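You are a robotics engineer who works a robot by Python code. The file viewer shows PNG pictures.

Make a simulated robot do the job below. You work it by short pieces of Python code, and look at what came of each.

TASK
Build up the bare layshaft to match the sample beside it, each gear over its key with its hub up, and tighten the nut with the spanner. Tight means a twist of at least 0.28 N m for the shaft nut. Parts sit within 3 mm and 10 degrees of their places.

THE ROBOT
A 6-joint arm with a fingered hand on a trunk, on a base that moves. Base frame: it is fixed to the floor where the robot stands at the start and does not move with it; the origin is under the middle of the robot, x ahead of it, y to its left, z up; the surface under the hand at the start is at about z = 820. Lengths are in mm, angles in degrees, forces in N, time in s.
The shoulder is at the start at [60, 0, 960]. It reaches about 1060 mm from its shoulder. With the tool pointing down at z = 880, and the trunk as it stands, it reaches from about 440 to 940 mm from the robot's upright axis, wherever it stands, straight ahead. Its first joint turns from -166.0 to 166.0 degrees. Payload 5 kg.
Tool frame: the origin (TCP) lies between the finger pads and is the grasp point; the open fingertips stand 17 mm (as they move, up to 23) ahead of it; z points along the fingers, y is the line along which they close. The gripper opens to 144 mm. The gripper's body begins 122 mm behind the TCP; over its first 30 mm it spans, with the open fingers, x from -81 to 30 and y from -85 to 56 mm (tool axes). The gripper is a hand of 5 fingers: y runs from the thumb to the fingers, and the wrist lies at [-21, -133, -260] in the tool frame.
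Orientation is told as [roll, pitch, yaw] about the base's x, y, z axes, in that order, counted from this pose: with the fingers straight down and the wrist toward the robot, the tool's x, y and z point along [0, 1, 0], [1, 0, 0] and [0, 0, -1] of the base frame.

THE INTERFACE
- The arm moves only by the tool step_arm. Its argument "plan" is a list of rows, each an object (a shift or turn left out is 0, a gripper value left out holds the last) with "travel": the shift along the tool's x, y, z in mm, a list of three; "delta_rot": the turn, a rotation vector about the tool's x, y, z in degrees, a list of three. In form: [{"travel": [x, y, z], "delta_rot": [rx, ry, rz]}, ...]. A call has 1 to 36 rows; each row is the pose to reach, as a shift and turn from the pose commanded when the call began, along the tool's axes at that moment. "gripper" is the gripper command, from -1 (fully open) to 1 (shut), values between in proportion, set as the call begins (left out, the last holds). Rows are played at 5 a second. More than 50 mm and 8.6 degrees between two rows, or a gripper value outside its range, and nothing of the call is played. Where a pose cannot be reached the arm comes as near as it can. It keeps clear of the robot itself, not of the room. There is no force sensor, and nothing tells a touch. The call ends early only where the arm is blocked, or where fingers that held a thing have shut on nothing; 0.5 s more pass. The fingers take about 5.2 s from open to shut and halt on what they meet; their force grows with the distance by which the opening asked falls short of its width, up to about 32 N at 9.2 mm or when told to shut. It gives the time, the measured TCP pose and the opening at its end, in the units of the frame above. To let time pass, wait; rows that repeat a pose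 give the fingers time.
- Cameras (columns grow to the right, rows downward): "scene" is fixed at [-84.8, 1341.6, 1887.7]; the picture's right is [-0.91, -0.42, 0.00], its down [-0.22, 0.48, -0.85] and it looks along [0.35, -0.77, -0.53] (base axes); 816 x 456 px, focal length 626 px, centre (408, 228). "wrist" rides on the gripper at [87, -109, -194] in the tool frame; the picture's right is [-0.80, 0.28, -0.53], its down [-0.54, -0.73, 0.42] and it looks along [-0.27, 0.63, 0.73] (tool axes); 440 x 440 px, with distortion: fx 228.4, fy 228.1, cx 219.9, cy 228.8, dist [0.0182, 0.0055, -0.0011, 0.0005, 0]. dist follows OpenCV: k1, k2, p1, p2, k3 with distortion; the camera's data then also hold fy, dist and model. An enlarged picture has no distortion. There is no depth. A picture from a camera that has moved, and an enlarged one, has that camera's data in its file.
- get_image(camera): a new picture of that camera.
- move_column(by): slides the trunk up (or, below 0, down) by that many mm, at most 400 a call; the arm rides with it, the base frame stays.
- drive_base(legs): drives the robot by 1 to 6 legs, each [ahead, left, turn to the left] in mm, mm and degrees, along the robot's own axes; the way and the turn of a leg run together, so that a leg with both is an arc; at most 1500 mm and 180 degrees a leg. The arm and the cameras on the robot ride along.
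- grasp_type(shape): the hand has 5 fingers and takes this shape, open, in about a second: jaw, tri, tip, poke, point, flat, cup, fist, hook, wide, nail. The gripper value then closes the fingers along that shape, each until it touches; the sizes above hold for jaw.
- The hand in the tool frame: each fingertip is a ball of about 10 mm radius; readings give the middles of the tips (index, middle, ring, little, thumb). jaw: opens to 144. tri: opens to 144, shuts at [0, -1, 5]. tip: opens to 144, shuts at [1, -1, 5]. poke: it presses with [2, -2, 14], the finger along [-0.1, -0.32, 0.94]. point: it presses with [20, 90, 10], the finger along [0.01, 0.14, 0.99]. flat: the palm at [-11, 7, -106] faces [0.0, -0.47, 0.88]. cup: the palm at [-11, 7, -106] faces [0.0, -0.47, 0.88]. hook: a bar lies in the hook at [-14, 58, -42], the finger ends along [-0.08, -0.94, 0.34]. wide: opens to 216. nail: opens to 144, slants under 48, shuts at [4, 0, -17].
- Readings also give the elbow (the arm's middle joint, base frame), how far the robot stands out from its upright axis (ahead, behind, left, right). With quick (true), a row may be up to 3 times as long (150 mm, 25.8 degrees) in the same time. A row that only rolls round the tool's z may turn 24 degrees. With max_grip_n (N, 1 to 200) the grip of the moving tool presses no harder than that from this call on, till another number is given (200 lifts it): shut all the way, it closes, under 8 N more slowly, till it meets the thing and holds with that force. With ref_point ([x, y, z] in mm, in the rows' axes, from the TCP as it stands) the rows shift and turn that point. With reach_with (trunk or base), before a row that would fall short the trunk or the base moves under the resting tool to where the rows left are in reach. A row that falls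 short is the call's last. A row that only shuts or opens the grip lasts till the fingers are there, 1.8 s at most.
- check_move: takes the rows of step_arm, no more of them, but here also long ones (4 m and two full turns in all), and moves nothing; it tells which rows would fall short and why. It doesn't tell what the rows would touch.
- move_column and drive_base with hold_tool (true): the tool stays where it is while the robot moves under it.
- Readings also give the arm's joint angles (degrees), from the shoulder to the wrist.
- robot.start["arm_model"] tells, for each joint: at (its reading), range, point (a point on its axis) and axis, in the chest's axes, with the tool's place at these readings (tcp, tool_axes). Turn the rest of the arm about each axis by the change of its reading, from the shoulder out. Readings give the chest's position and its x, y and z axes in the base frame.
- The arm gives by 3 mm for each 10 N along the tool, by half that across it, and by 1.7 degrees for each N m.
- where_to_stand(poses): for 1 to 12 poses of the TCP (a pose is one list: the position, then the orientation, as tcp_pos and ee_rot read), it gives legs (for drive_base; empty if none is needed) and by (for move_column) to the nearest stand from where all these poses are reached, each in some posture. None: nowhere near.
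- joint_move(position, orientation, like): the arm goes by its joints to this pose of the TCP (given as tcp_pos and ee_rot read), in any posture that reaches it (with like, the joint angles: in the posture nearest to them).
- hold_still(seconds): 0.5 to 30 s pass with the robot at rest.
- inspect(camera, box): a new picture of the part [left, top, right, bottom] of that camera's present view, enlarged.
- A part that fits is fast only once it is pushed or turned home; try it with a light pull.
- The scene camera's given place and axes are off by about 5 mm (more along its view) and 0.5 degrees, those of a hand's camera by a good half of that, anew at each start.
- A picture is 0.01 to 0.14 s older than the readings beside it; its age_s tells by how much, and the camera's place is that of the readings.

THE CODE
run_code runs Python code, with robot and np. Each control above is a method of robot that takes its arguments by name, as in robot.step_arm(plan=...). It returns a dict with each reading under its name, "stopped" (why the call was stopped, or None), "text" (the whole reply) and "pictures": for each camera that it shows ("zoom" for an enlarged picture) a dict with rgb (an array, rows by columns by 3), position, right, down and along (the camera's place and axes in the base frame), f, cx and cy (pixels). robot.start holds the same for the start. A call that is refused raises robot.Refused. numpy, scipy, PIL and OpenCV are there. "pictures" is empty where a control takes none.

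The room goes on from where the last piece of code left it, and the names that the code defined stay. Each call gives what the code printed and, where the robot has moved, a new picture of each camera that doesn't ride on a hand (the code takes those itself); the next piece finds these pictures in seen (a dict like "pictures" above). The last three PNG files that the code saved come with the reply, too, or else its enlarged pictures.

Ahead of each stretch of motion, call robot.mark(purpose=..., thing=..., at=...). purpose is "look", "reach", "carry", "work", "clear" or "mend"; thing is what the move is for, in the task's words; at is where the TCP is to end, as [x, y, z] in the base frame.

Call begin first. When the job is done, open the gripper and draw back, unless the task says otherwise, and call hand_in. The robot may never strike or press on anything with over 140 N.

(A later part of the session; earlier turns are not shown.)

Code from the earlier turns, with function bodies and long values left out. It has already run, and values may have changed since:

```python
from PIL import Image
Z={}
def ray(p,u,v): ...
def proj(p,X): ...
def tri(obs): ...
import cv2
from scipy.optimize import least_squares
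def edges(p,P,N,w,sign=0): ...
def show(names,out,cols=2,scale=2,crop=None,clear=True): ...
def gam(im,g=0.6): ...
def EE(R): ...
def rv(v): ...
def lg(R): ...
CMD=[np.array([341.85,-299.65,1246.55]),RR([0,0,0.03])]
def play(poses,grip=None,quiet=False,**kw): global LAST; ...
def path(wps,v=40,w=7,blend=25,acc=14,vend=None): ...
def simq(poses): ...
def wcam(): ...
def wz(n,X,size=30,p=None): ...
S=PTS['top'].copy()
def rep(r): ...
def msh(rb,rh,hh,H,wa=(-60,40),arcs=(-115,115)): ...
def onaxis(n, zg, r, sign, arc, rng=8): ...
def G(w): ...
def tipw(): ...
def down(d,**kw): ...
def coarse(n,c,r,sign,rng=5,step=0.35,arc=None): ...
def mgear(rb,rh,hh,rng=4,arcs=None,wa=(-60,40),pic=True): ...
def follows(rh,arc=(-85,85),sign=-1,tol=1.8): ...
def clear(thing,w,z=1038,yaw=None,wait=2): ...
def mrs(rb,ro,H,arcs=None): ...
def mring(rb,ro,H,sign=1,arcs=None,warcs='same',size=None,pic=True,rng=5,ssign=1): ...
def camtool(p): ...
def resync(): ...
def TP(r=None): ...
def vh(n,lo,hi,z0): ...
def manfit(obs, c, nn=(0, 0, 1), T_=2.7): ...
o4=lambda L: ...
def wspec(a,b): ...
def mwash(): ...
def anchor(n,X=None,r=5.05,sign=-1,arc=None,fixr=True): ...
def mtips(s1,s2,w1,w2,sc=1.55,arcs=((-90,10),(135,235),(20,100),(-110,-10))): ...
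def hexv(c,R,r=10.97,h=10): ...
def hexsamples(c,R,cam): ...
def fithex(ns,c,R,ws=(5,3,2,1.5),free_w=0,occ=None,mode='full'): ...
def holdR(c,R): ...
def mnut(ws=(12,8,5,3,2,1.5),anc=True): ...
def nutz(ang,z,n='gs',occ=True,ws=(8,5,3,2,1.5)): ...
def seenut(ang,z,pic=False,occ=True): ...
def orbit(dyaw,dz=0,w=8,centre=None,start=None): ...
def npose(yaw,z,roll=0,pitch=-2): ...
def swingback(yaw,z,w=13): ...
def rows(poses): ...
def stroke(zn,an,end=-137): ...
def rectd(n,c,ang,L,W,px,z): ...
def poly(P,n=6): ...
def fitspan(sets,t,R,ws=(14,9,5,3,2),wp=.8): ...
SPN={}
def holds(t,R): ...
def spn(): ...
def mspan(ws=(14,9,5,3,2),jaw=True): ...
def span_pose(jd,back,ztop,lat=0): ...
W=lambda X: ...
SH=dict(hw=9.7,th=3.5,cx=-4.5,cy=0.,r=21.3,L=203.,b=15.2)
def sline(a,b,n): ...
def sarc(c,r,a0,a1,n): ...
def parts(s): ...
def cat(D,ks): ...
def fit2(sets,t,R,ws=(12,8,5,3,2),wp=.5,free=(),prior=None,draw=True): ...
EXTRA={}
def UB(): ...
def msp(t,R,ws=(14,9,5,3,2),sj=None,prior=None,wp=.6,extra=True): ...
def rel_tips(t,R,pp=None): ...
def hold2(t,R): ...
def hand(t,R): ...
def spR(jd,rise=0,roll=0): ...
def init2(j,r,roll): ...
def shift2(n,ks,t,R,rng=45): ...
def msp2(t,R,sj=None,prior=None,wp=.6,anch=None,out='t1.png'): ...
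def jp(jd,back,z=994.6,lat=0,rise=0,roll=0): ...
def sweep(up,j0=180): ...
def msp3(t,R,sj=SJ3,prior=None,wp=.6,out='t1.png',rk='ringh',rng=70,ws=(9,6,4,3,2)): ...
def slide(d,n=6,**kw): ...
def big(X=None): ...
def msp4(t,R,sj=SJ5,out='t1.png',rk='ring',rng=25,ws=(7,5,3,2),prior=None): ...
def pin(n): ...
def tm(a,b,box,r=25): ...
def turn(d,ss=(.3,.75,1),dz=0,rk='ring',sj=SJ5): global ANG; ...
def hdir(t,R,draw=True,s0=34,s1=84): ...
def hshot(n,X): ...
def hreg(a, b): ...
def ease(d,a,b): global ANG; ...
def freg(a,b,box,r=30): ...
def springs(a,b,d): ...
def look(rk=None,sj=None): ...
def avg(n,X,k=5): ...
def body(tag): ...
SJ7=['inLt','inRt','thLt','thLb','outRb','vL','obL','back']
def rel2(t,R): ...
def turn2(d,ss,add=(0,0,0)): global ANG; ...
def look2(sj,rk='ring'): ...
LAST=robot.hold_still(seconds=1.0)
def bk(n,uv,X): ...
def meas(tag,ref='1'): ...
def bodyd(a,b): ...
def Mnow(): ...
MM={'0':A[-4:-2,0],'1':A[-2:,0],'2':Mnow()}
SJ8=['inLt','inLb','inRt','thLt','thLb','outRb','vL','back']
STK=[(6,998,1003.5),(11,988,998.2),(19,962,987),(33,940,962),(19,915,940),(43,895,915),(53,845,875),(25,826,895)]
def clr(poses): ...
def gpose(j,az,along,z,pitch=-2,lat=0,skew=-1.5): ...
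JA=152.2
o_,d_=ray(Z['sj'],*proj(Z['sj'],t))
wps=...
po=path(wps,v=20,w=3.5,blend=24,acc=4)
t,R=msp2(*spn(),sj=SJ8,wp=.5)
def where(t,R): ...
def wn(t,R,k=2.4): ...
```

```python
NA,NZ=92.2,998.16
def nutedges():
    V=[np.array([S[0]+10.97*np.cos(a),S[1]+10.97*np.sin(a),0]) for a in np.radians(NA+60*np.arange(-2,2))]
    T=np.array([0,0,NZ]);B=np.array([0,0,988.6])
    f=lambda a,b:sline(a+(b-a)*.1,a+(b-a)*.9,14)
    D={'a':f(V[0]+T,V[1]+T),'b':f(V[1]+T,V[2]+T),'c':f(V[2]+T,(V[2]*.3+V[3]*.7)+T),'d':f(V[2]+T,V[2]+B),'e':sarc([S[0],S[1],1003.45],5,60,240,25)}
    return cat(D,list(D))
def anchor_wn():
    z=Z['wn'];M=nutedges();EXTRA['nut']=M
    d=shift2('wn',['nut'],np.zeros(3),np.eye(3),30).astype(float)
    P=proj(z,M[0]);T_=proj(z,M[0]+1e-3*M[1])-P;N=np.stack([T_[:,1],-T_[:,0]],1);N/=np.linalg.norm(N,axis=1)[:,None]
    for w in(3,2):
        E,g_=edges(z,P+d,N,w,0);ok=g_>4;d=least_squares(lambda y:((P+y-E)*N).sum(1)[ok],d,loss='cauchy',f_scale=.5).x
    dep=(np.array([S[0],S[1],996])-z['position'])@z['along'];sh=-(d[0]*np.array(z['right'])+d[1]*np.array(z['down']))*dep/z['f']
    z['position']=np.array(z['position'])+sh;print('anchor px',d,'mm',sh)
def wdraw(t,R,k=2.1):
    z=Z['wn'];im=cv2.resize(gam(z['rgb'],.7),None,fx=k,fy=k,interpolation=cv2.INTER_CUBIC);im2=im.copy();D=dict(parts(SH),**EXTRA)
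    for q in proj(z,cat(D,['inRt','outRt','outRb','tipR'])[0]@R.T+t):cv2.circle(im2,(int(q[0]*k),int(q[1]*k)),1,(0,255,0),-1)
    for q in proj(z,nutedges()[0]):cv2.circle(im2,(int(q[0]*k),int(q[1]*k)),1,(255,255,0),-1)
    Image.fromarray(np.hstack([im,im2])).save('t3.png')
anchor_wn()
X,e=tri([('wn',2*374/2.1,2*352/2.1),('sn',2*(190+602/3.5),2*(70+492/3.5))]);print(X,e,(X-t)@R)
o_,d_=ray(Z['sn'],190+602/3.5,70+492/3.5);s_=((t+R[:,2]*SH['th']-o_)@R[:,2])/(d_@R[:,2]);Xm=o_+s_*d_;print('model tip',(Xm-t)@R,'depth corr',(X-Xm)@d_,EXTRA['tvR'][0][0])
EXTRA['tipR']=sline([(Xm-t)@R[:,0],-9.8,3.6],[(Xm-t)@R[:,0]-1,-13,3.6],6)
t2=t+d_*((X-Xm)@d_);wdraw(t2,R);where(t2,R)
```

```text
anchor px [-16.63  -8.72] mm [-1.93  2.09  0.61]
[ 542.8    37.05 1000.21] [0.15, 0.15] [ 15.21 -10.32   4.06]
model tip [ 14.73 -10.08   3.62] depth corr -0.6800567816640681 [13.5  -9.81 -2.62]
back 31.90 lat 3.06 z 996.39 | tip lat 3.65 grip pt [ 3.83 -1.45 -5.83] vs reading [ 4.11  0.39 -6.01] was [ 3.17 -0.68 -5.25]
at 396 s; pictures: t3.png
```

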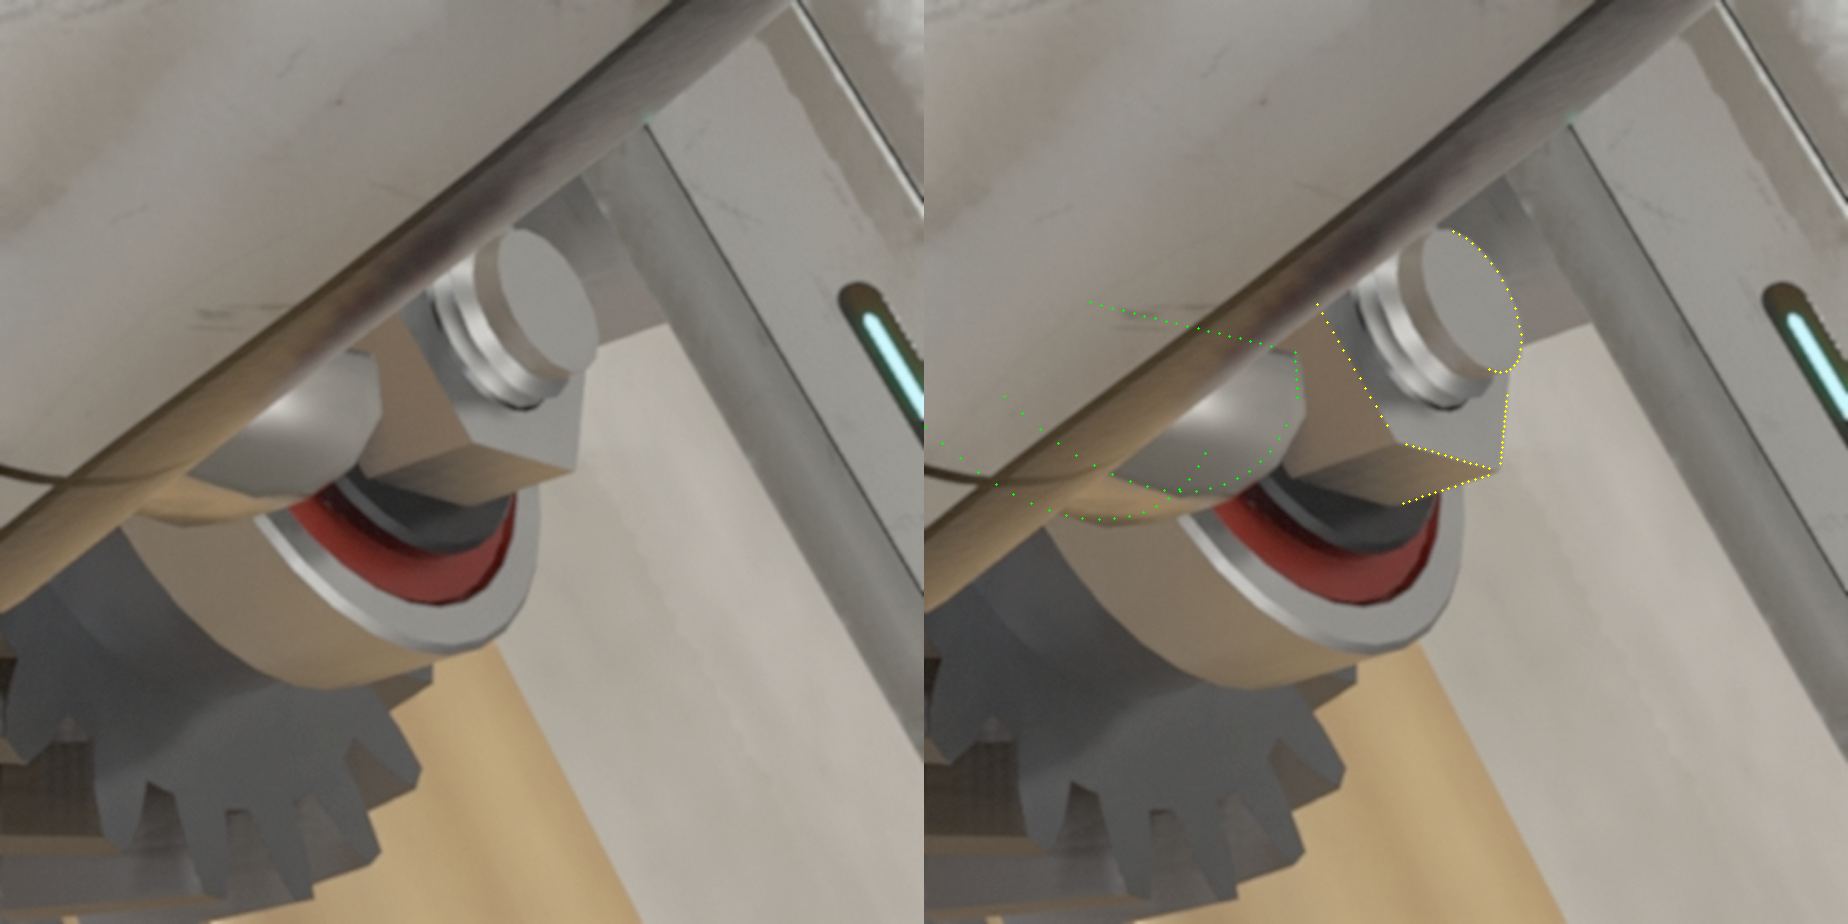

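```python
t=t2-.2*d_;hold2(t,R)
DJ=np.array([np.cos(np.radians(JA)),np.sin(np.radians(JA)),0]);NJ=np.cross([0,0,1],DJ)
def toward(P,n):
    p0,R0_=CMD[0].copy(),CMD[1].copy();dr=lg(P[1]@R0_.T);s=np.arange(1,n+1)/n;s=s*s*(3-2*s)
    return play([(p0+(P[0]-p0)*a,rv(dr*a)@R0_) for a in s])
toward(hand(*jp(JA,23,994.3,rise=-.3)),7)
EXTRA['wRt']=sarc([SH['cx'],0,SH['th']],SH['r'],-48,-75,14);EXTRA['wRb']=sarc([SH['cx'],0,-SH['th']],SH['r'],-72,-95,14)
def both(sj):
    t,R=msp2(*spn(),sj=sj,wp=.5);where(t,R)
    wz('wn',np.array([S[0]+8,S[1]+5,994]),25);anchor_wn();big(np.array([S[0]+8,S[1]-6,995]))
    o_,d_=ray(Z['sj'],*proj(Z['sj'],t));g=t+R@UB()*102;t0,R0=spn();t=t+d_*((t0+R0@UB()*102-g)@d_);where(t,R);wdraw(t,R);return t,R
t,R=both(SJ7)
```

```text
t 397.8 tcp [617.0, -38.3, 986.9] [2.9, -8.5, -132.1] err [ 0.48  1.47 -1.01] [ 0.2   0.11 -0.06] w 9.8 
  tips [[5.2, 15.1, -15.2], [4.2, -19.1, -18.7]] world [[611.8, -50.7, 1004.4], [633.9, -24.4, 1002.8]] q [-10, 38, 0, 70, -81, 136, 91]
coarse [544.87  28.22 995.04] [ 694.99 -109.48  992.69] [0.22, 0.22]
jaw [544.62  28.09 994.85] dir 152.2 ring [ 695.19 -109.18  993.11] rise -0.5 roll 0.3 inl [0.83, 0.9, 0.98] ws [ 0.13  0.13 -0.03] {}
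back 22.62 lat 0.71 z 994.85 | tip lat 0.73 grip pt [ 3.49 -0.78 -6.07] vs reading [ 4.16  0.78 -6.82] was [ 3.68 -1.51 -5.95]
anchor px [ -8.95 -12.51] mm [-0.94  2.14 -0.35]
back 22.64 lat 0.73 z 994.83 | tip lat 0.74 grip pt [ 3.52 -0.77 -6.05] vs reading [ 4.19  0.78 -6.8 ] was [ 3.68 -1.51 -5.95]
at 398 s; pictures: scene, t1.png, t2.png, t3.png
```

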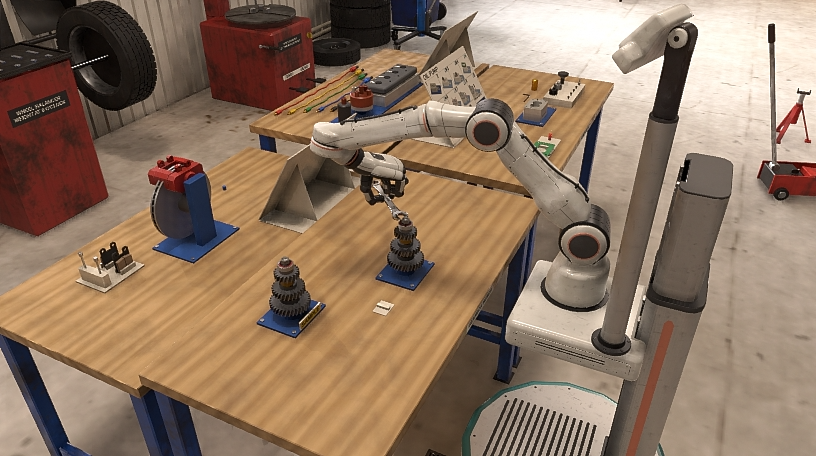

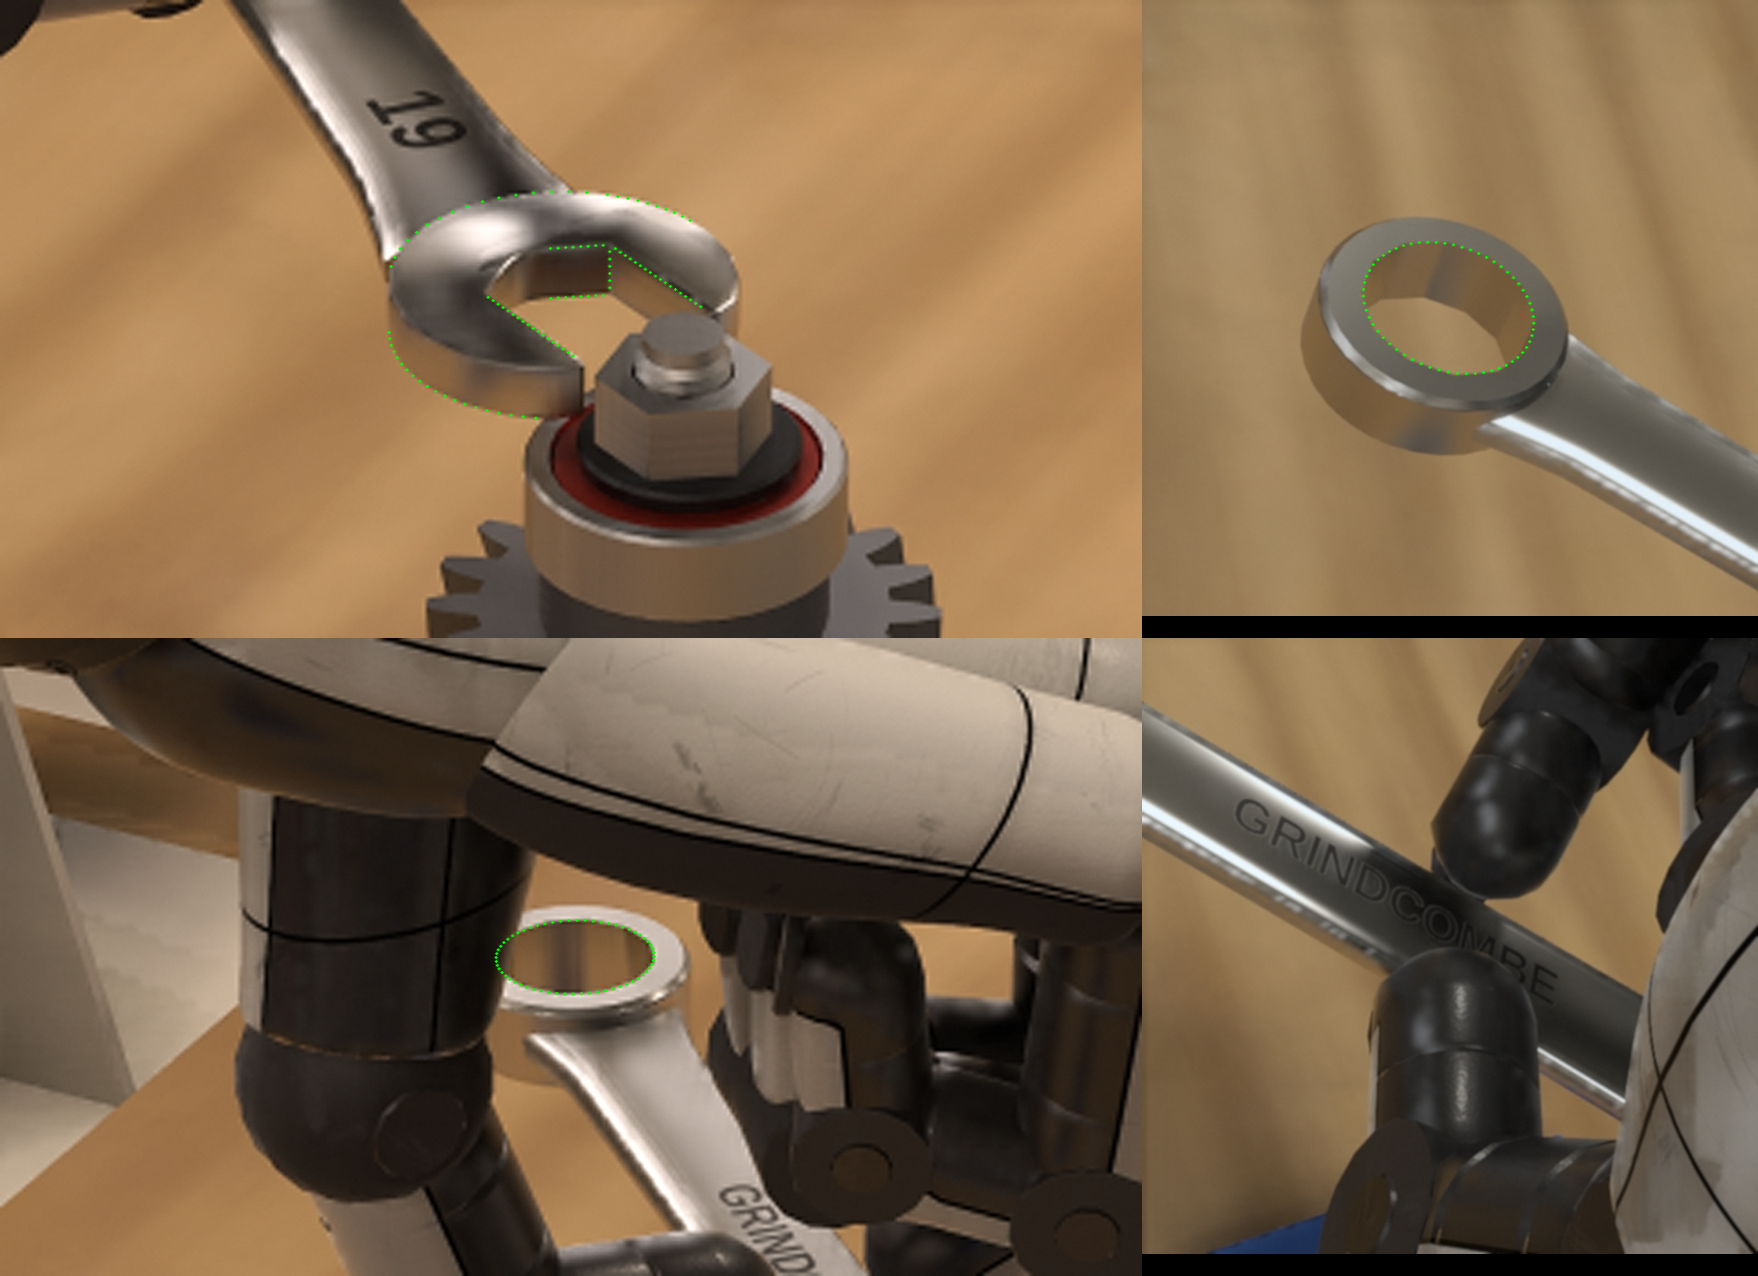

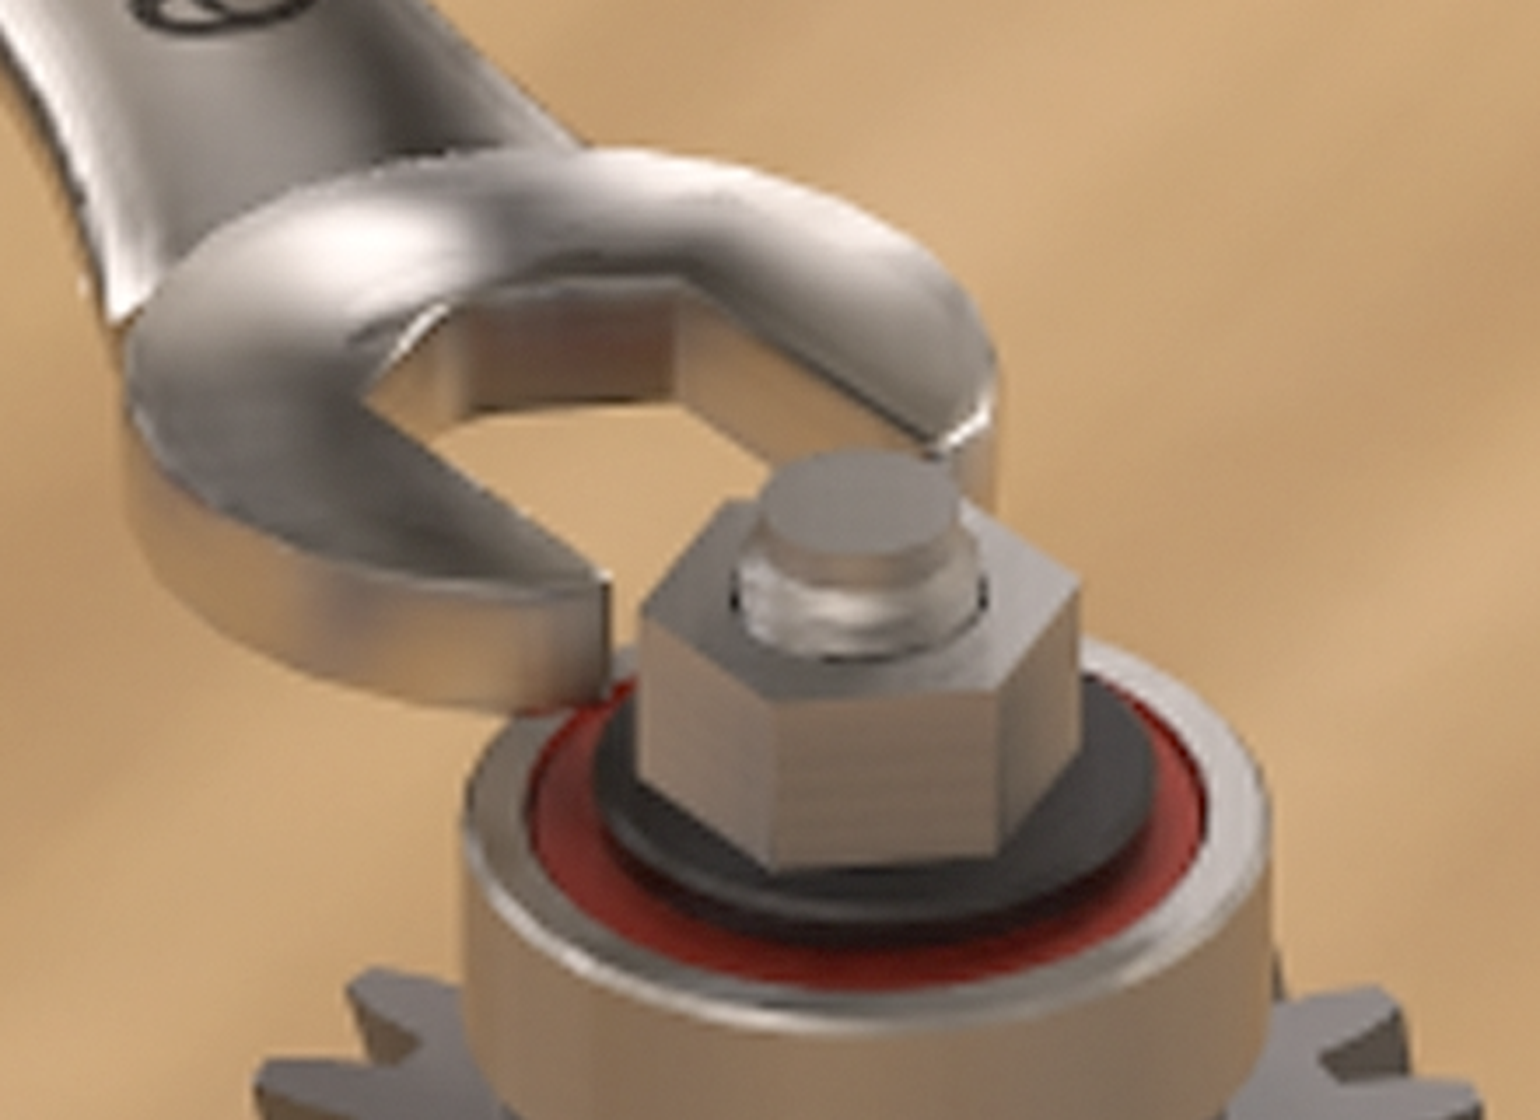

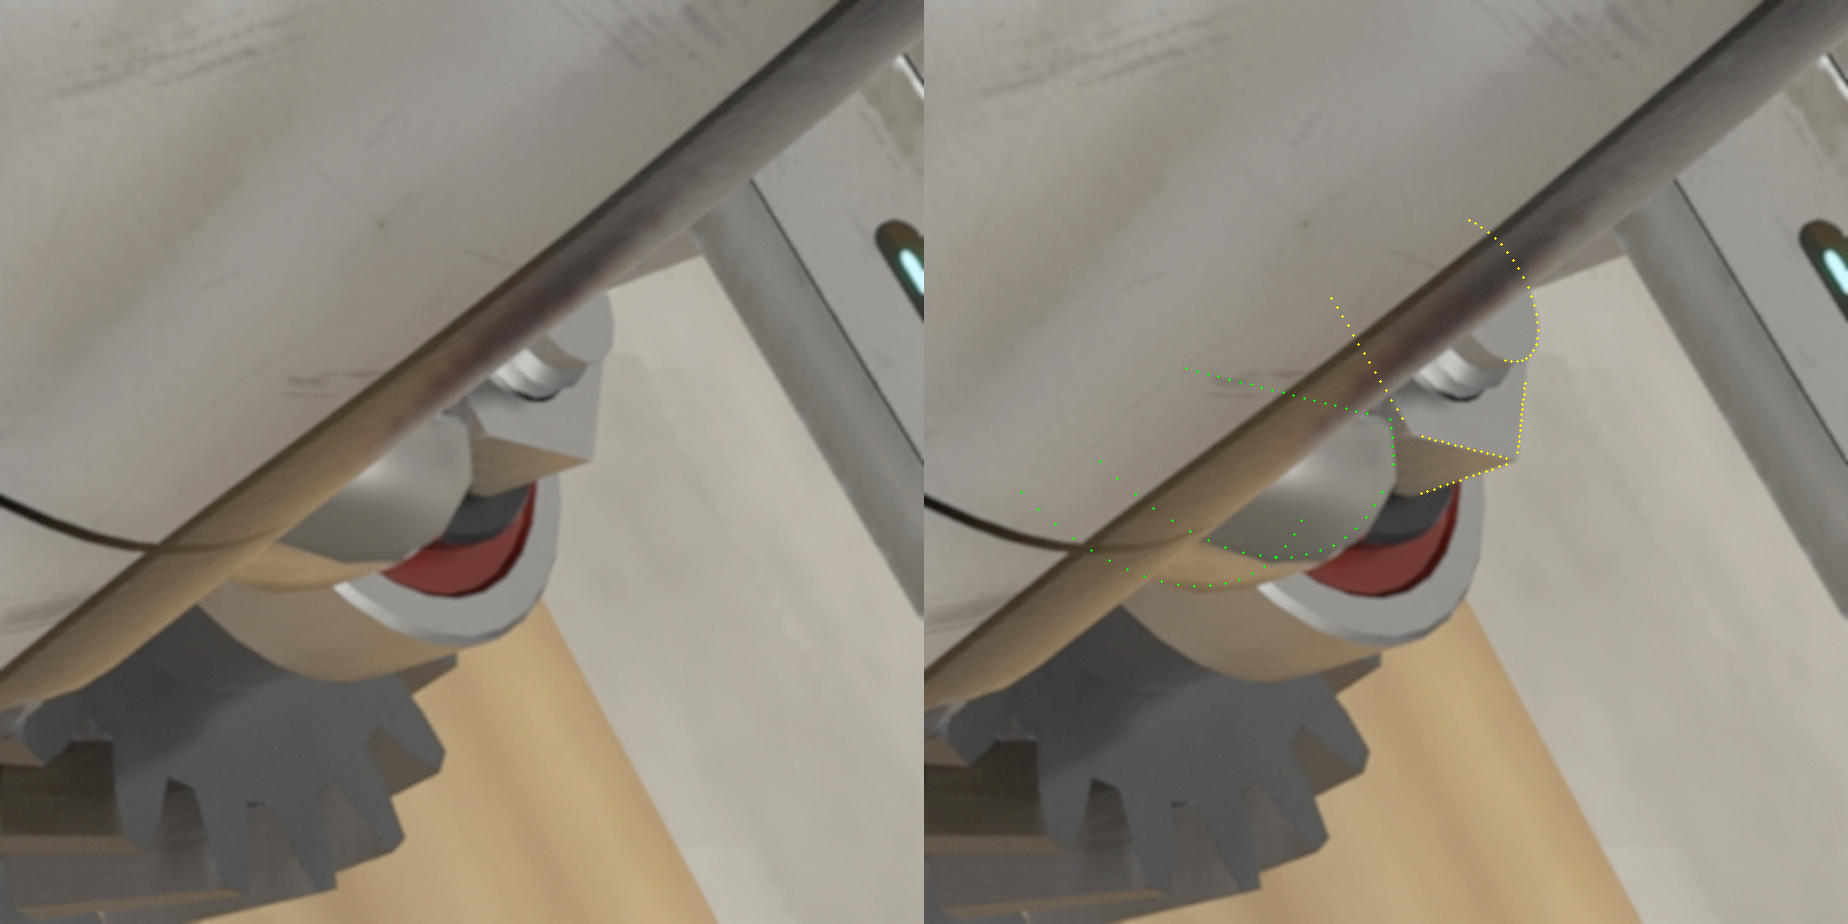

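```python
hold2(t-.3*d_,R)
body('4');MM['4']=Mnow()
p0=CMD[0].copy()
play([(p0-.6*a*NJ+3.9*b*DJ+[0,0,-.3*a],CMD[1]) for a,b in((.4,.08),(.8,.28),(1,.55),(1,.8),(1,.95),(1,1))])
t,R=both(SJ7);body('5');MM['5']=Mnow();bodyd('3','4');bodyd('4','5')
```

```text
t 399.1 tcp [614.3, -36.1, 986.7] [3.0, -8.5, -132.0] err [ 0.95  1.32 -0.91] [0.13 0.04 0.06] w 9.8 
  tips [[5.2, 15.1, -15.2], [4.2, -19.1, -18.7]] world [[609.1, -48.4, 1004.2], [631.2, -22.1, 1002.6]] q [-10, 38, 0, 70, -81, 136, 92]
coarse [542.57  30.12 993.88] [ 692.92 -107.48  992.37] [0.16, 0.16]
jaw [542.46  30.01 993.78] dir 152.3 ring [ 693.11 -107.18  992.75] rise -0.3 roll 0.3 inl [0.83, 0.88, 1.0] ws [ 0.08  0.13 -0.1 ] {}
back 19.81 lat 0.03 z 993.78 | tip lat 0.05 grip pt [ 4.51 -1.24 -5.66] vs reading [ 4.73  0.49 -6.32] was [ 3.29 -0.84 -6.23]
anchor px [-12.92  -5.78] mm [-1.44  1.52  0.54]
back 19.01 lat -0.57 z 994.39 | tip lat -0.54 grip pt [ 3.63 -1.53 -6.37] vs reading [ 3.84  0.21 -7.03] was [ 3.29 -0.84 -6.23]
3 4 head [-2.83  0.11] col [-1.83 -0.07] base [-0.38  0.06] shift -0.049 mm tilt -0.235 mrad = -5.73 Nm, gravity -3.32, load 2.41
4 5 head [0.75 0.55] col [0.44 0.53] base [0.04 0.03] shift -0.006 mm tilt 0.074 mrad = 1.80 Nm, gravity 0.26, load -1.54
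at 399 s; pictures: scene, t1.png, t2.png, t3.png
```

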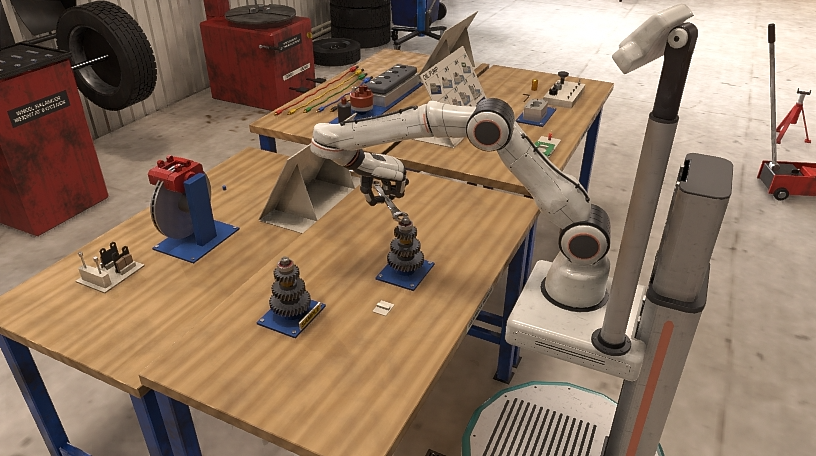

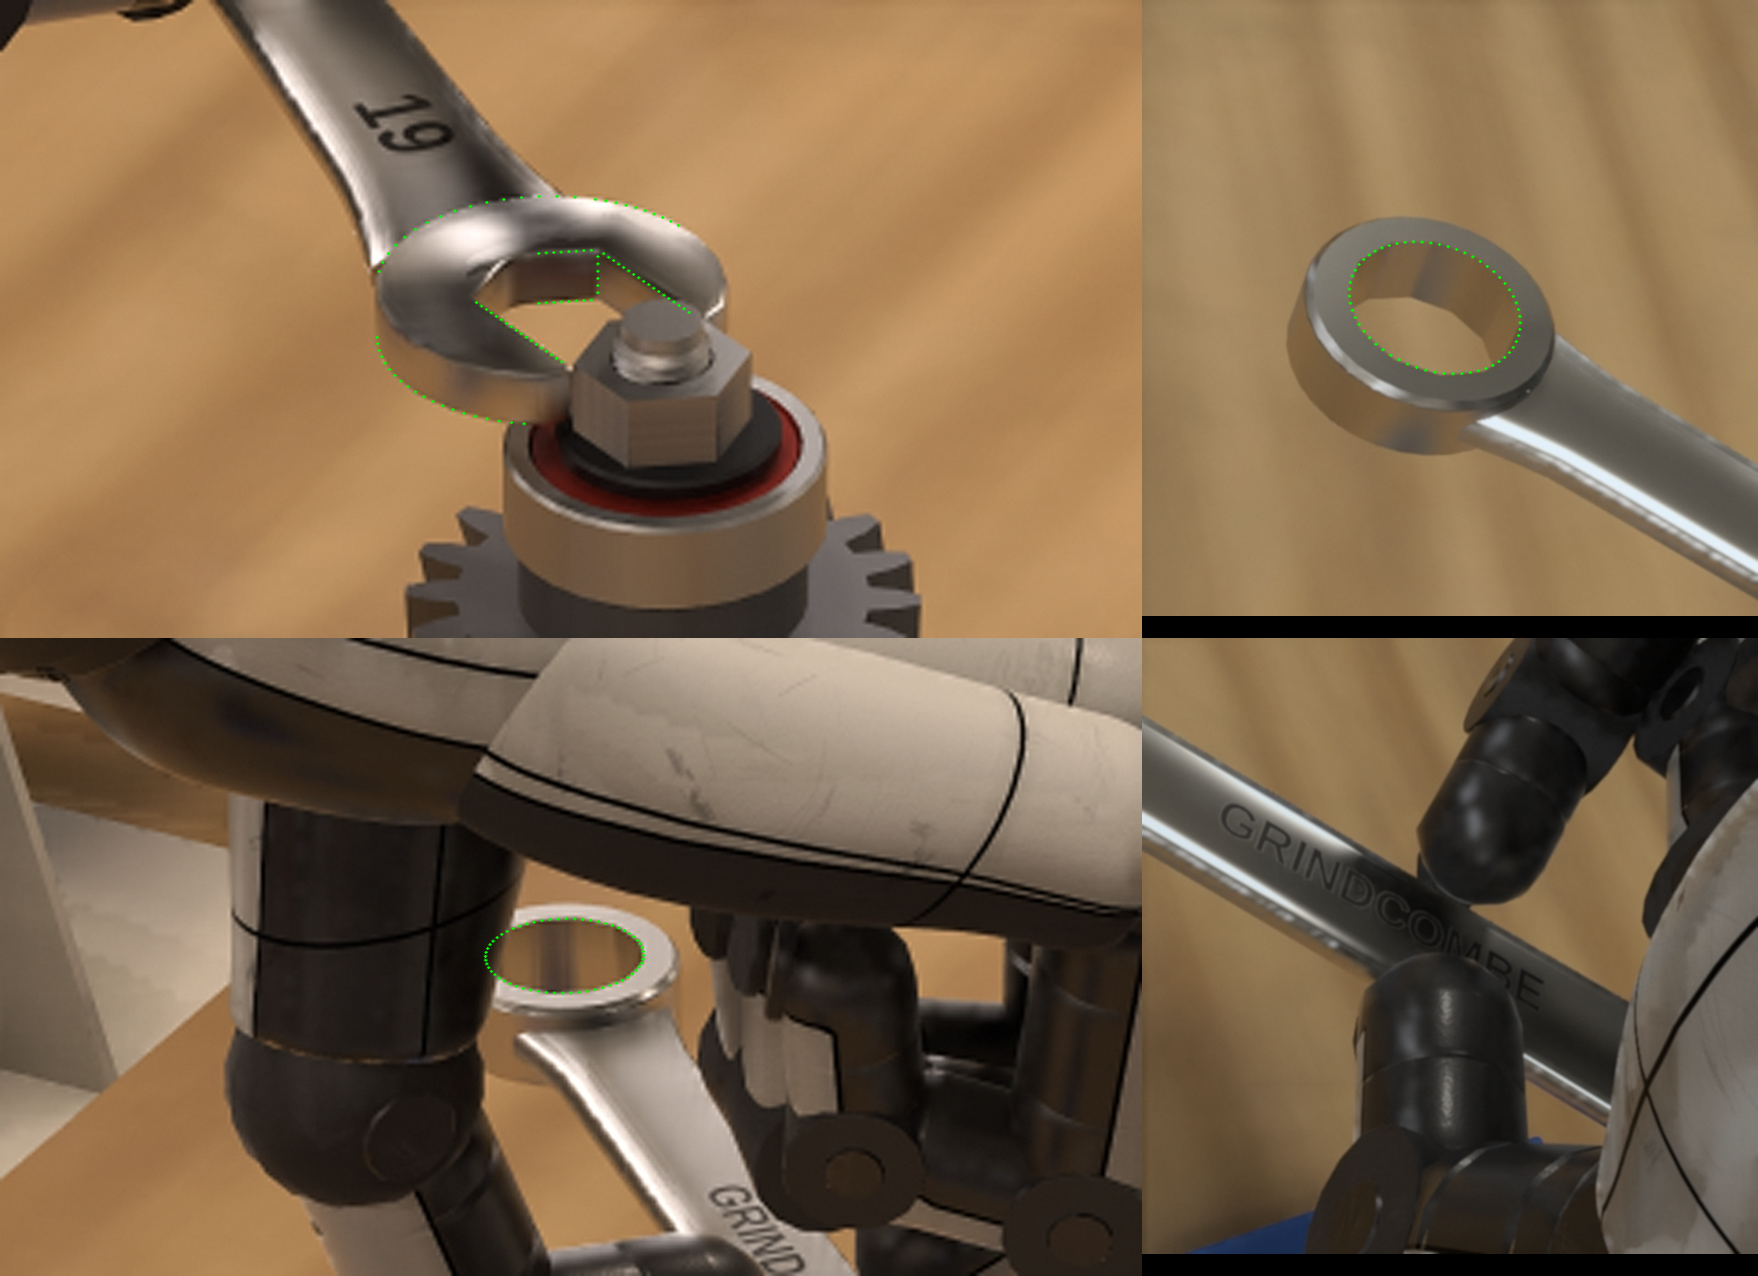

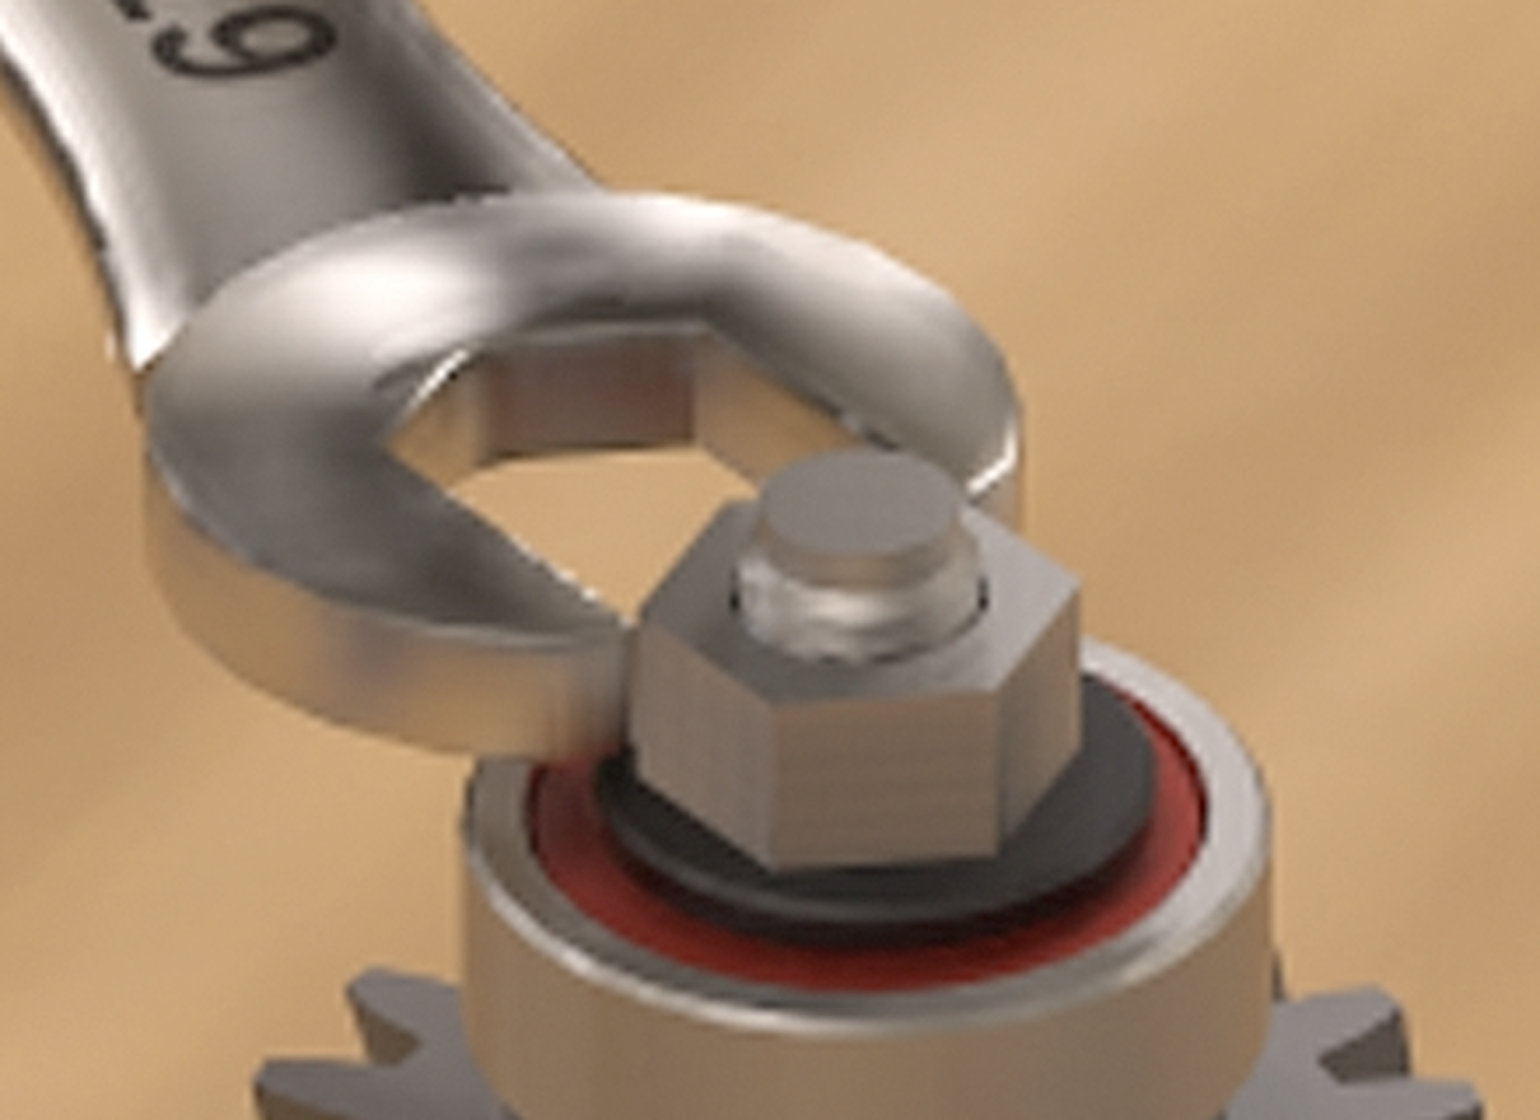

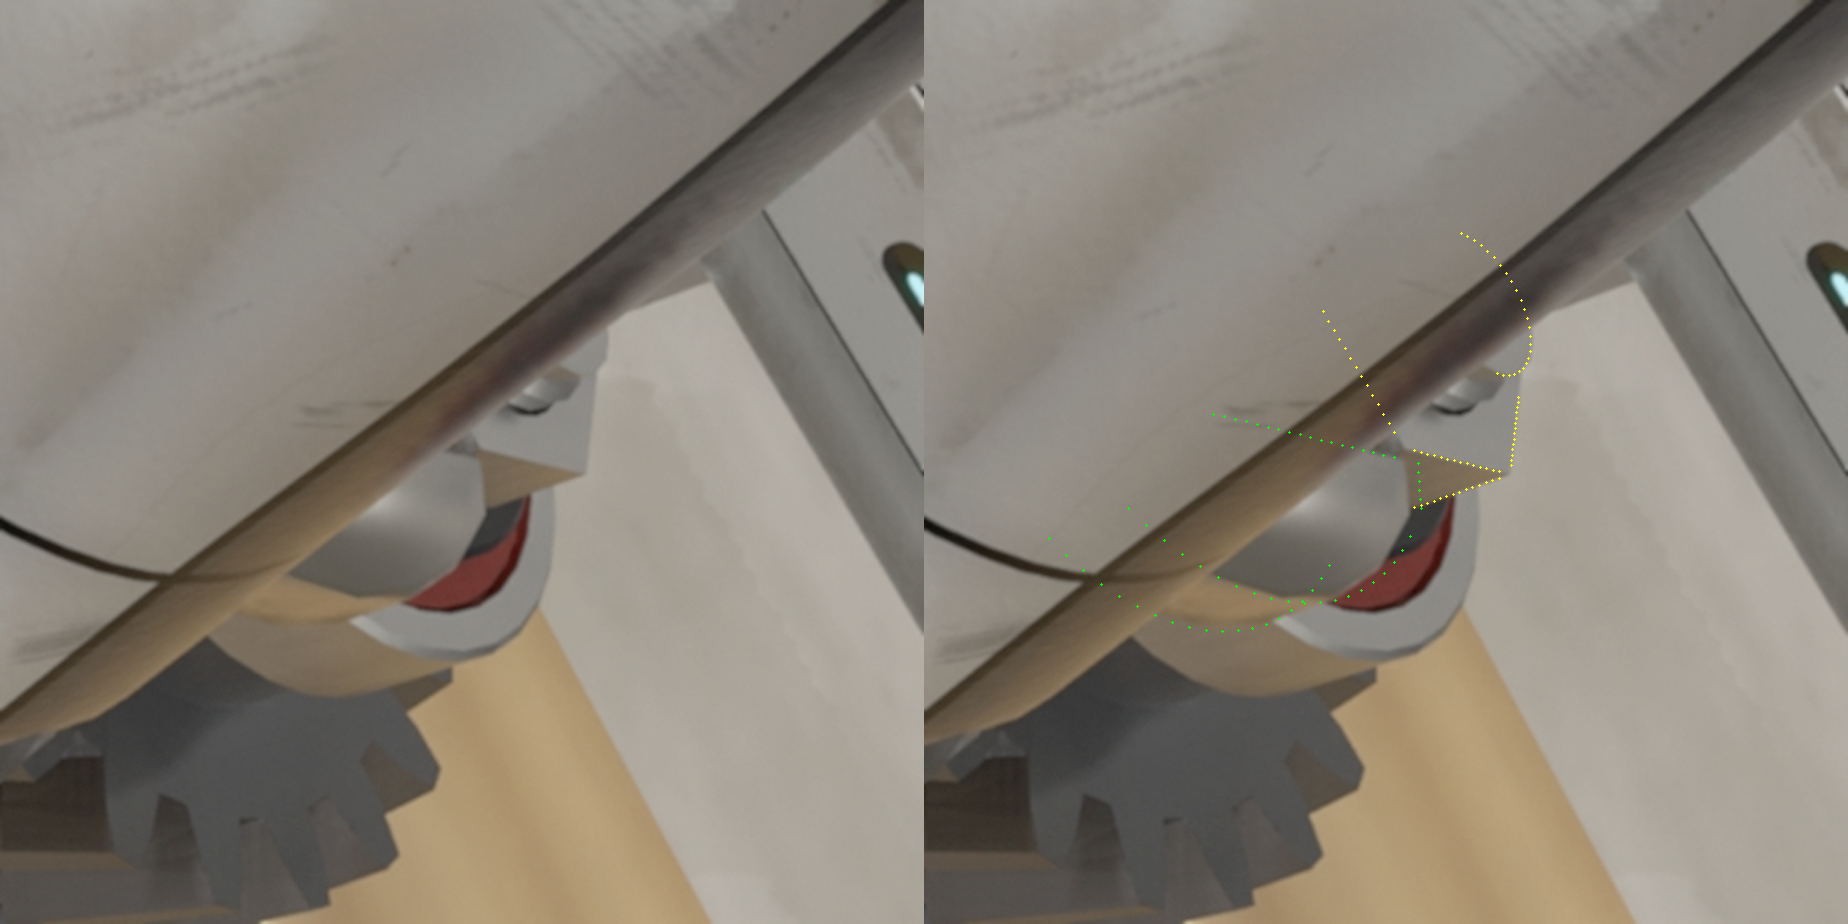

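```python
slide(2.6*DJ,4)
t,R=both(SJ7);body('6');MM['6']=Mnow();bodyd('3','6');pin('pc');print(tm('pb','pc',(230,60,350,172)))
```

```text
t 400.0 tcp [611.9, -35.1, 988.2] [3.0, -8.5, -132.0] err [0.85 1.11 0.59] [0.13 0.04 0.06] w 9.8 
  tips [[5.2, 15.1, -15.2], [4.2, -19.1, -18.7]] world [[606.7, -47.4, 1005.7], [628.8, -21.1, 1004.1]] q [-10, 38, 0, 71, -80, 136, 92]
coarse [540.11  30.86 994.06] [ 690.73 -106.52  992.26] [0.12, 0.12]
jaw [540.07  30.82 993.88] dir 152.4 ring [ 691.02 -106.04  992.76] rise -0.3 roll 0.1 inl [0.81, 0.87, 0.98] ws [ 0.04 -0.    0.08] {}
back 17.32 lat 0.43 z 993.88 | tip lat 0.48 grip pt [ 4.72 -1.1  -5.69] vs reading [ 4.78  0.19 -4.9 ] was [ 3.29 -0.84 -6.23]
anchor px [-15.92  -9.21] mm [-1.75  2.13  0.48]
back 16.40 lat -0.25 z 994.58 | tip lat -0.20 grip pt [ 3.7  -1.42 -6.5 ] vs reading [ 3.77 -0.13 -5.71] was [ 3.29 -0.84 -6.23]
3 6 head [-1.57  0.76] col [-1.    0.59] base [-0.27  0.04] shift -0.046 mm tilt -0.116 mrad = -2.83 Nm, gravity -2.74, load 0.10
[-1.1  -2.32]
at 400 s; pictures: scene, t1.png, t2.png, t3.png
```

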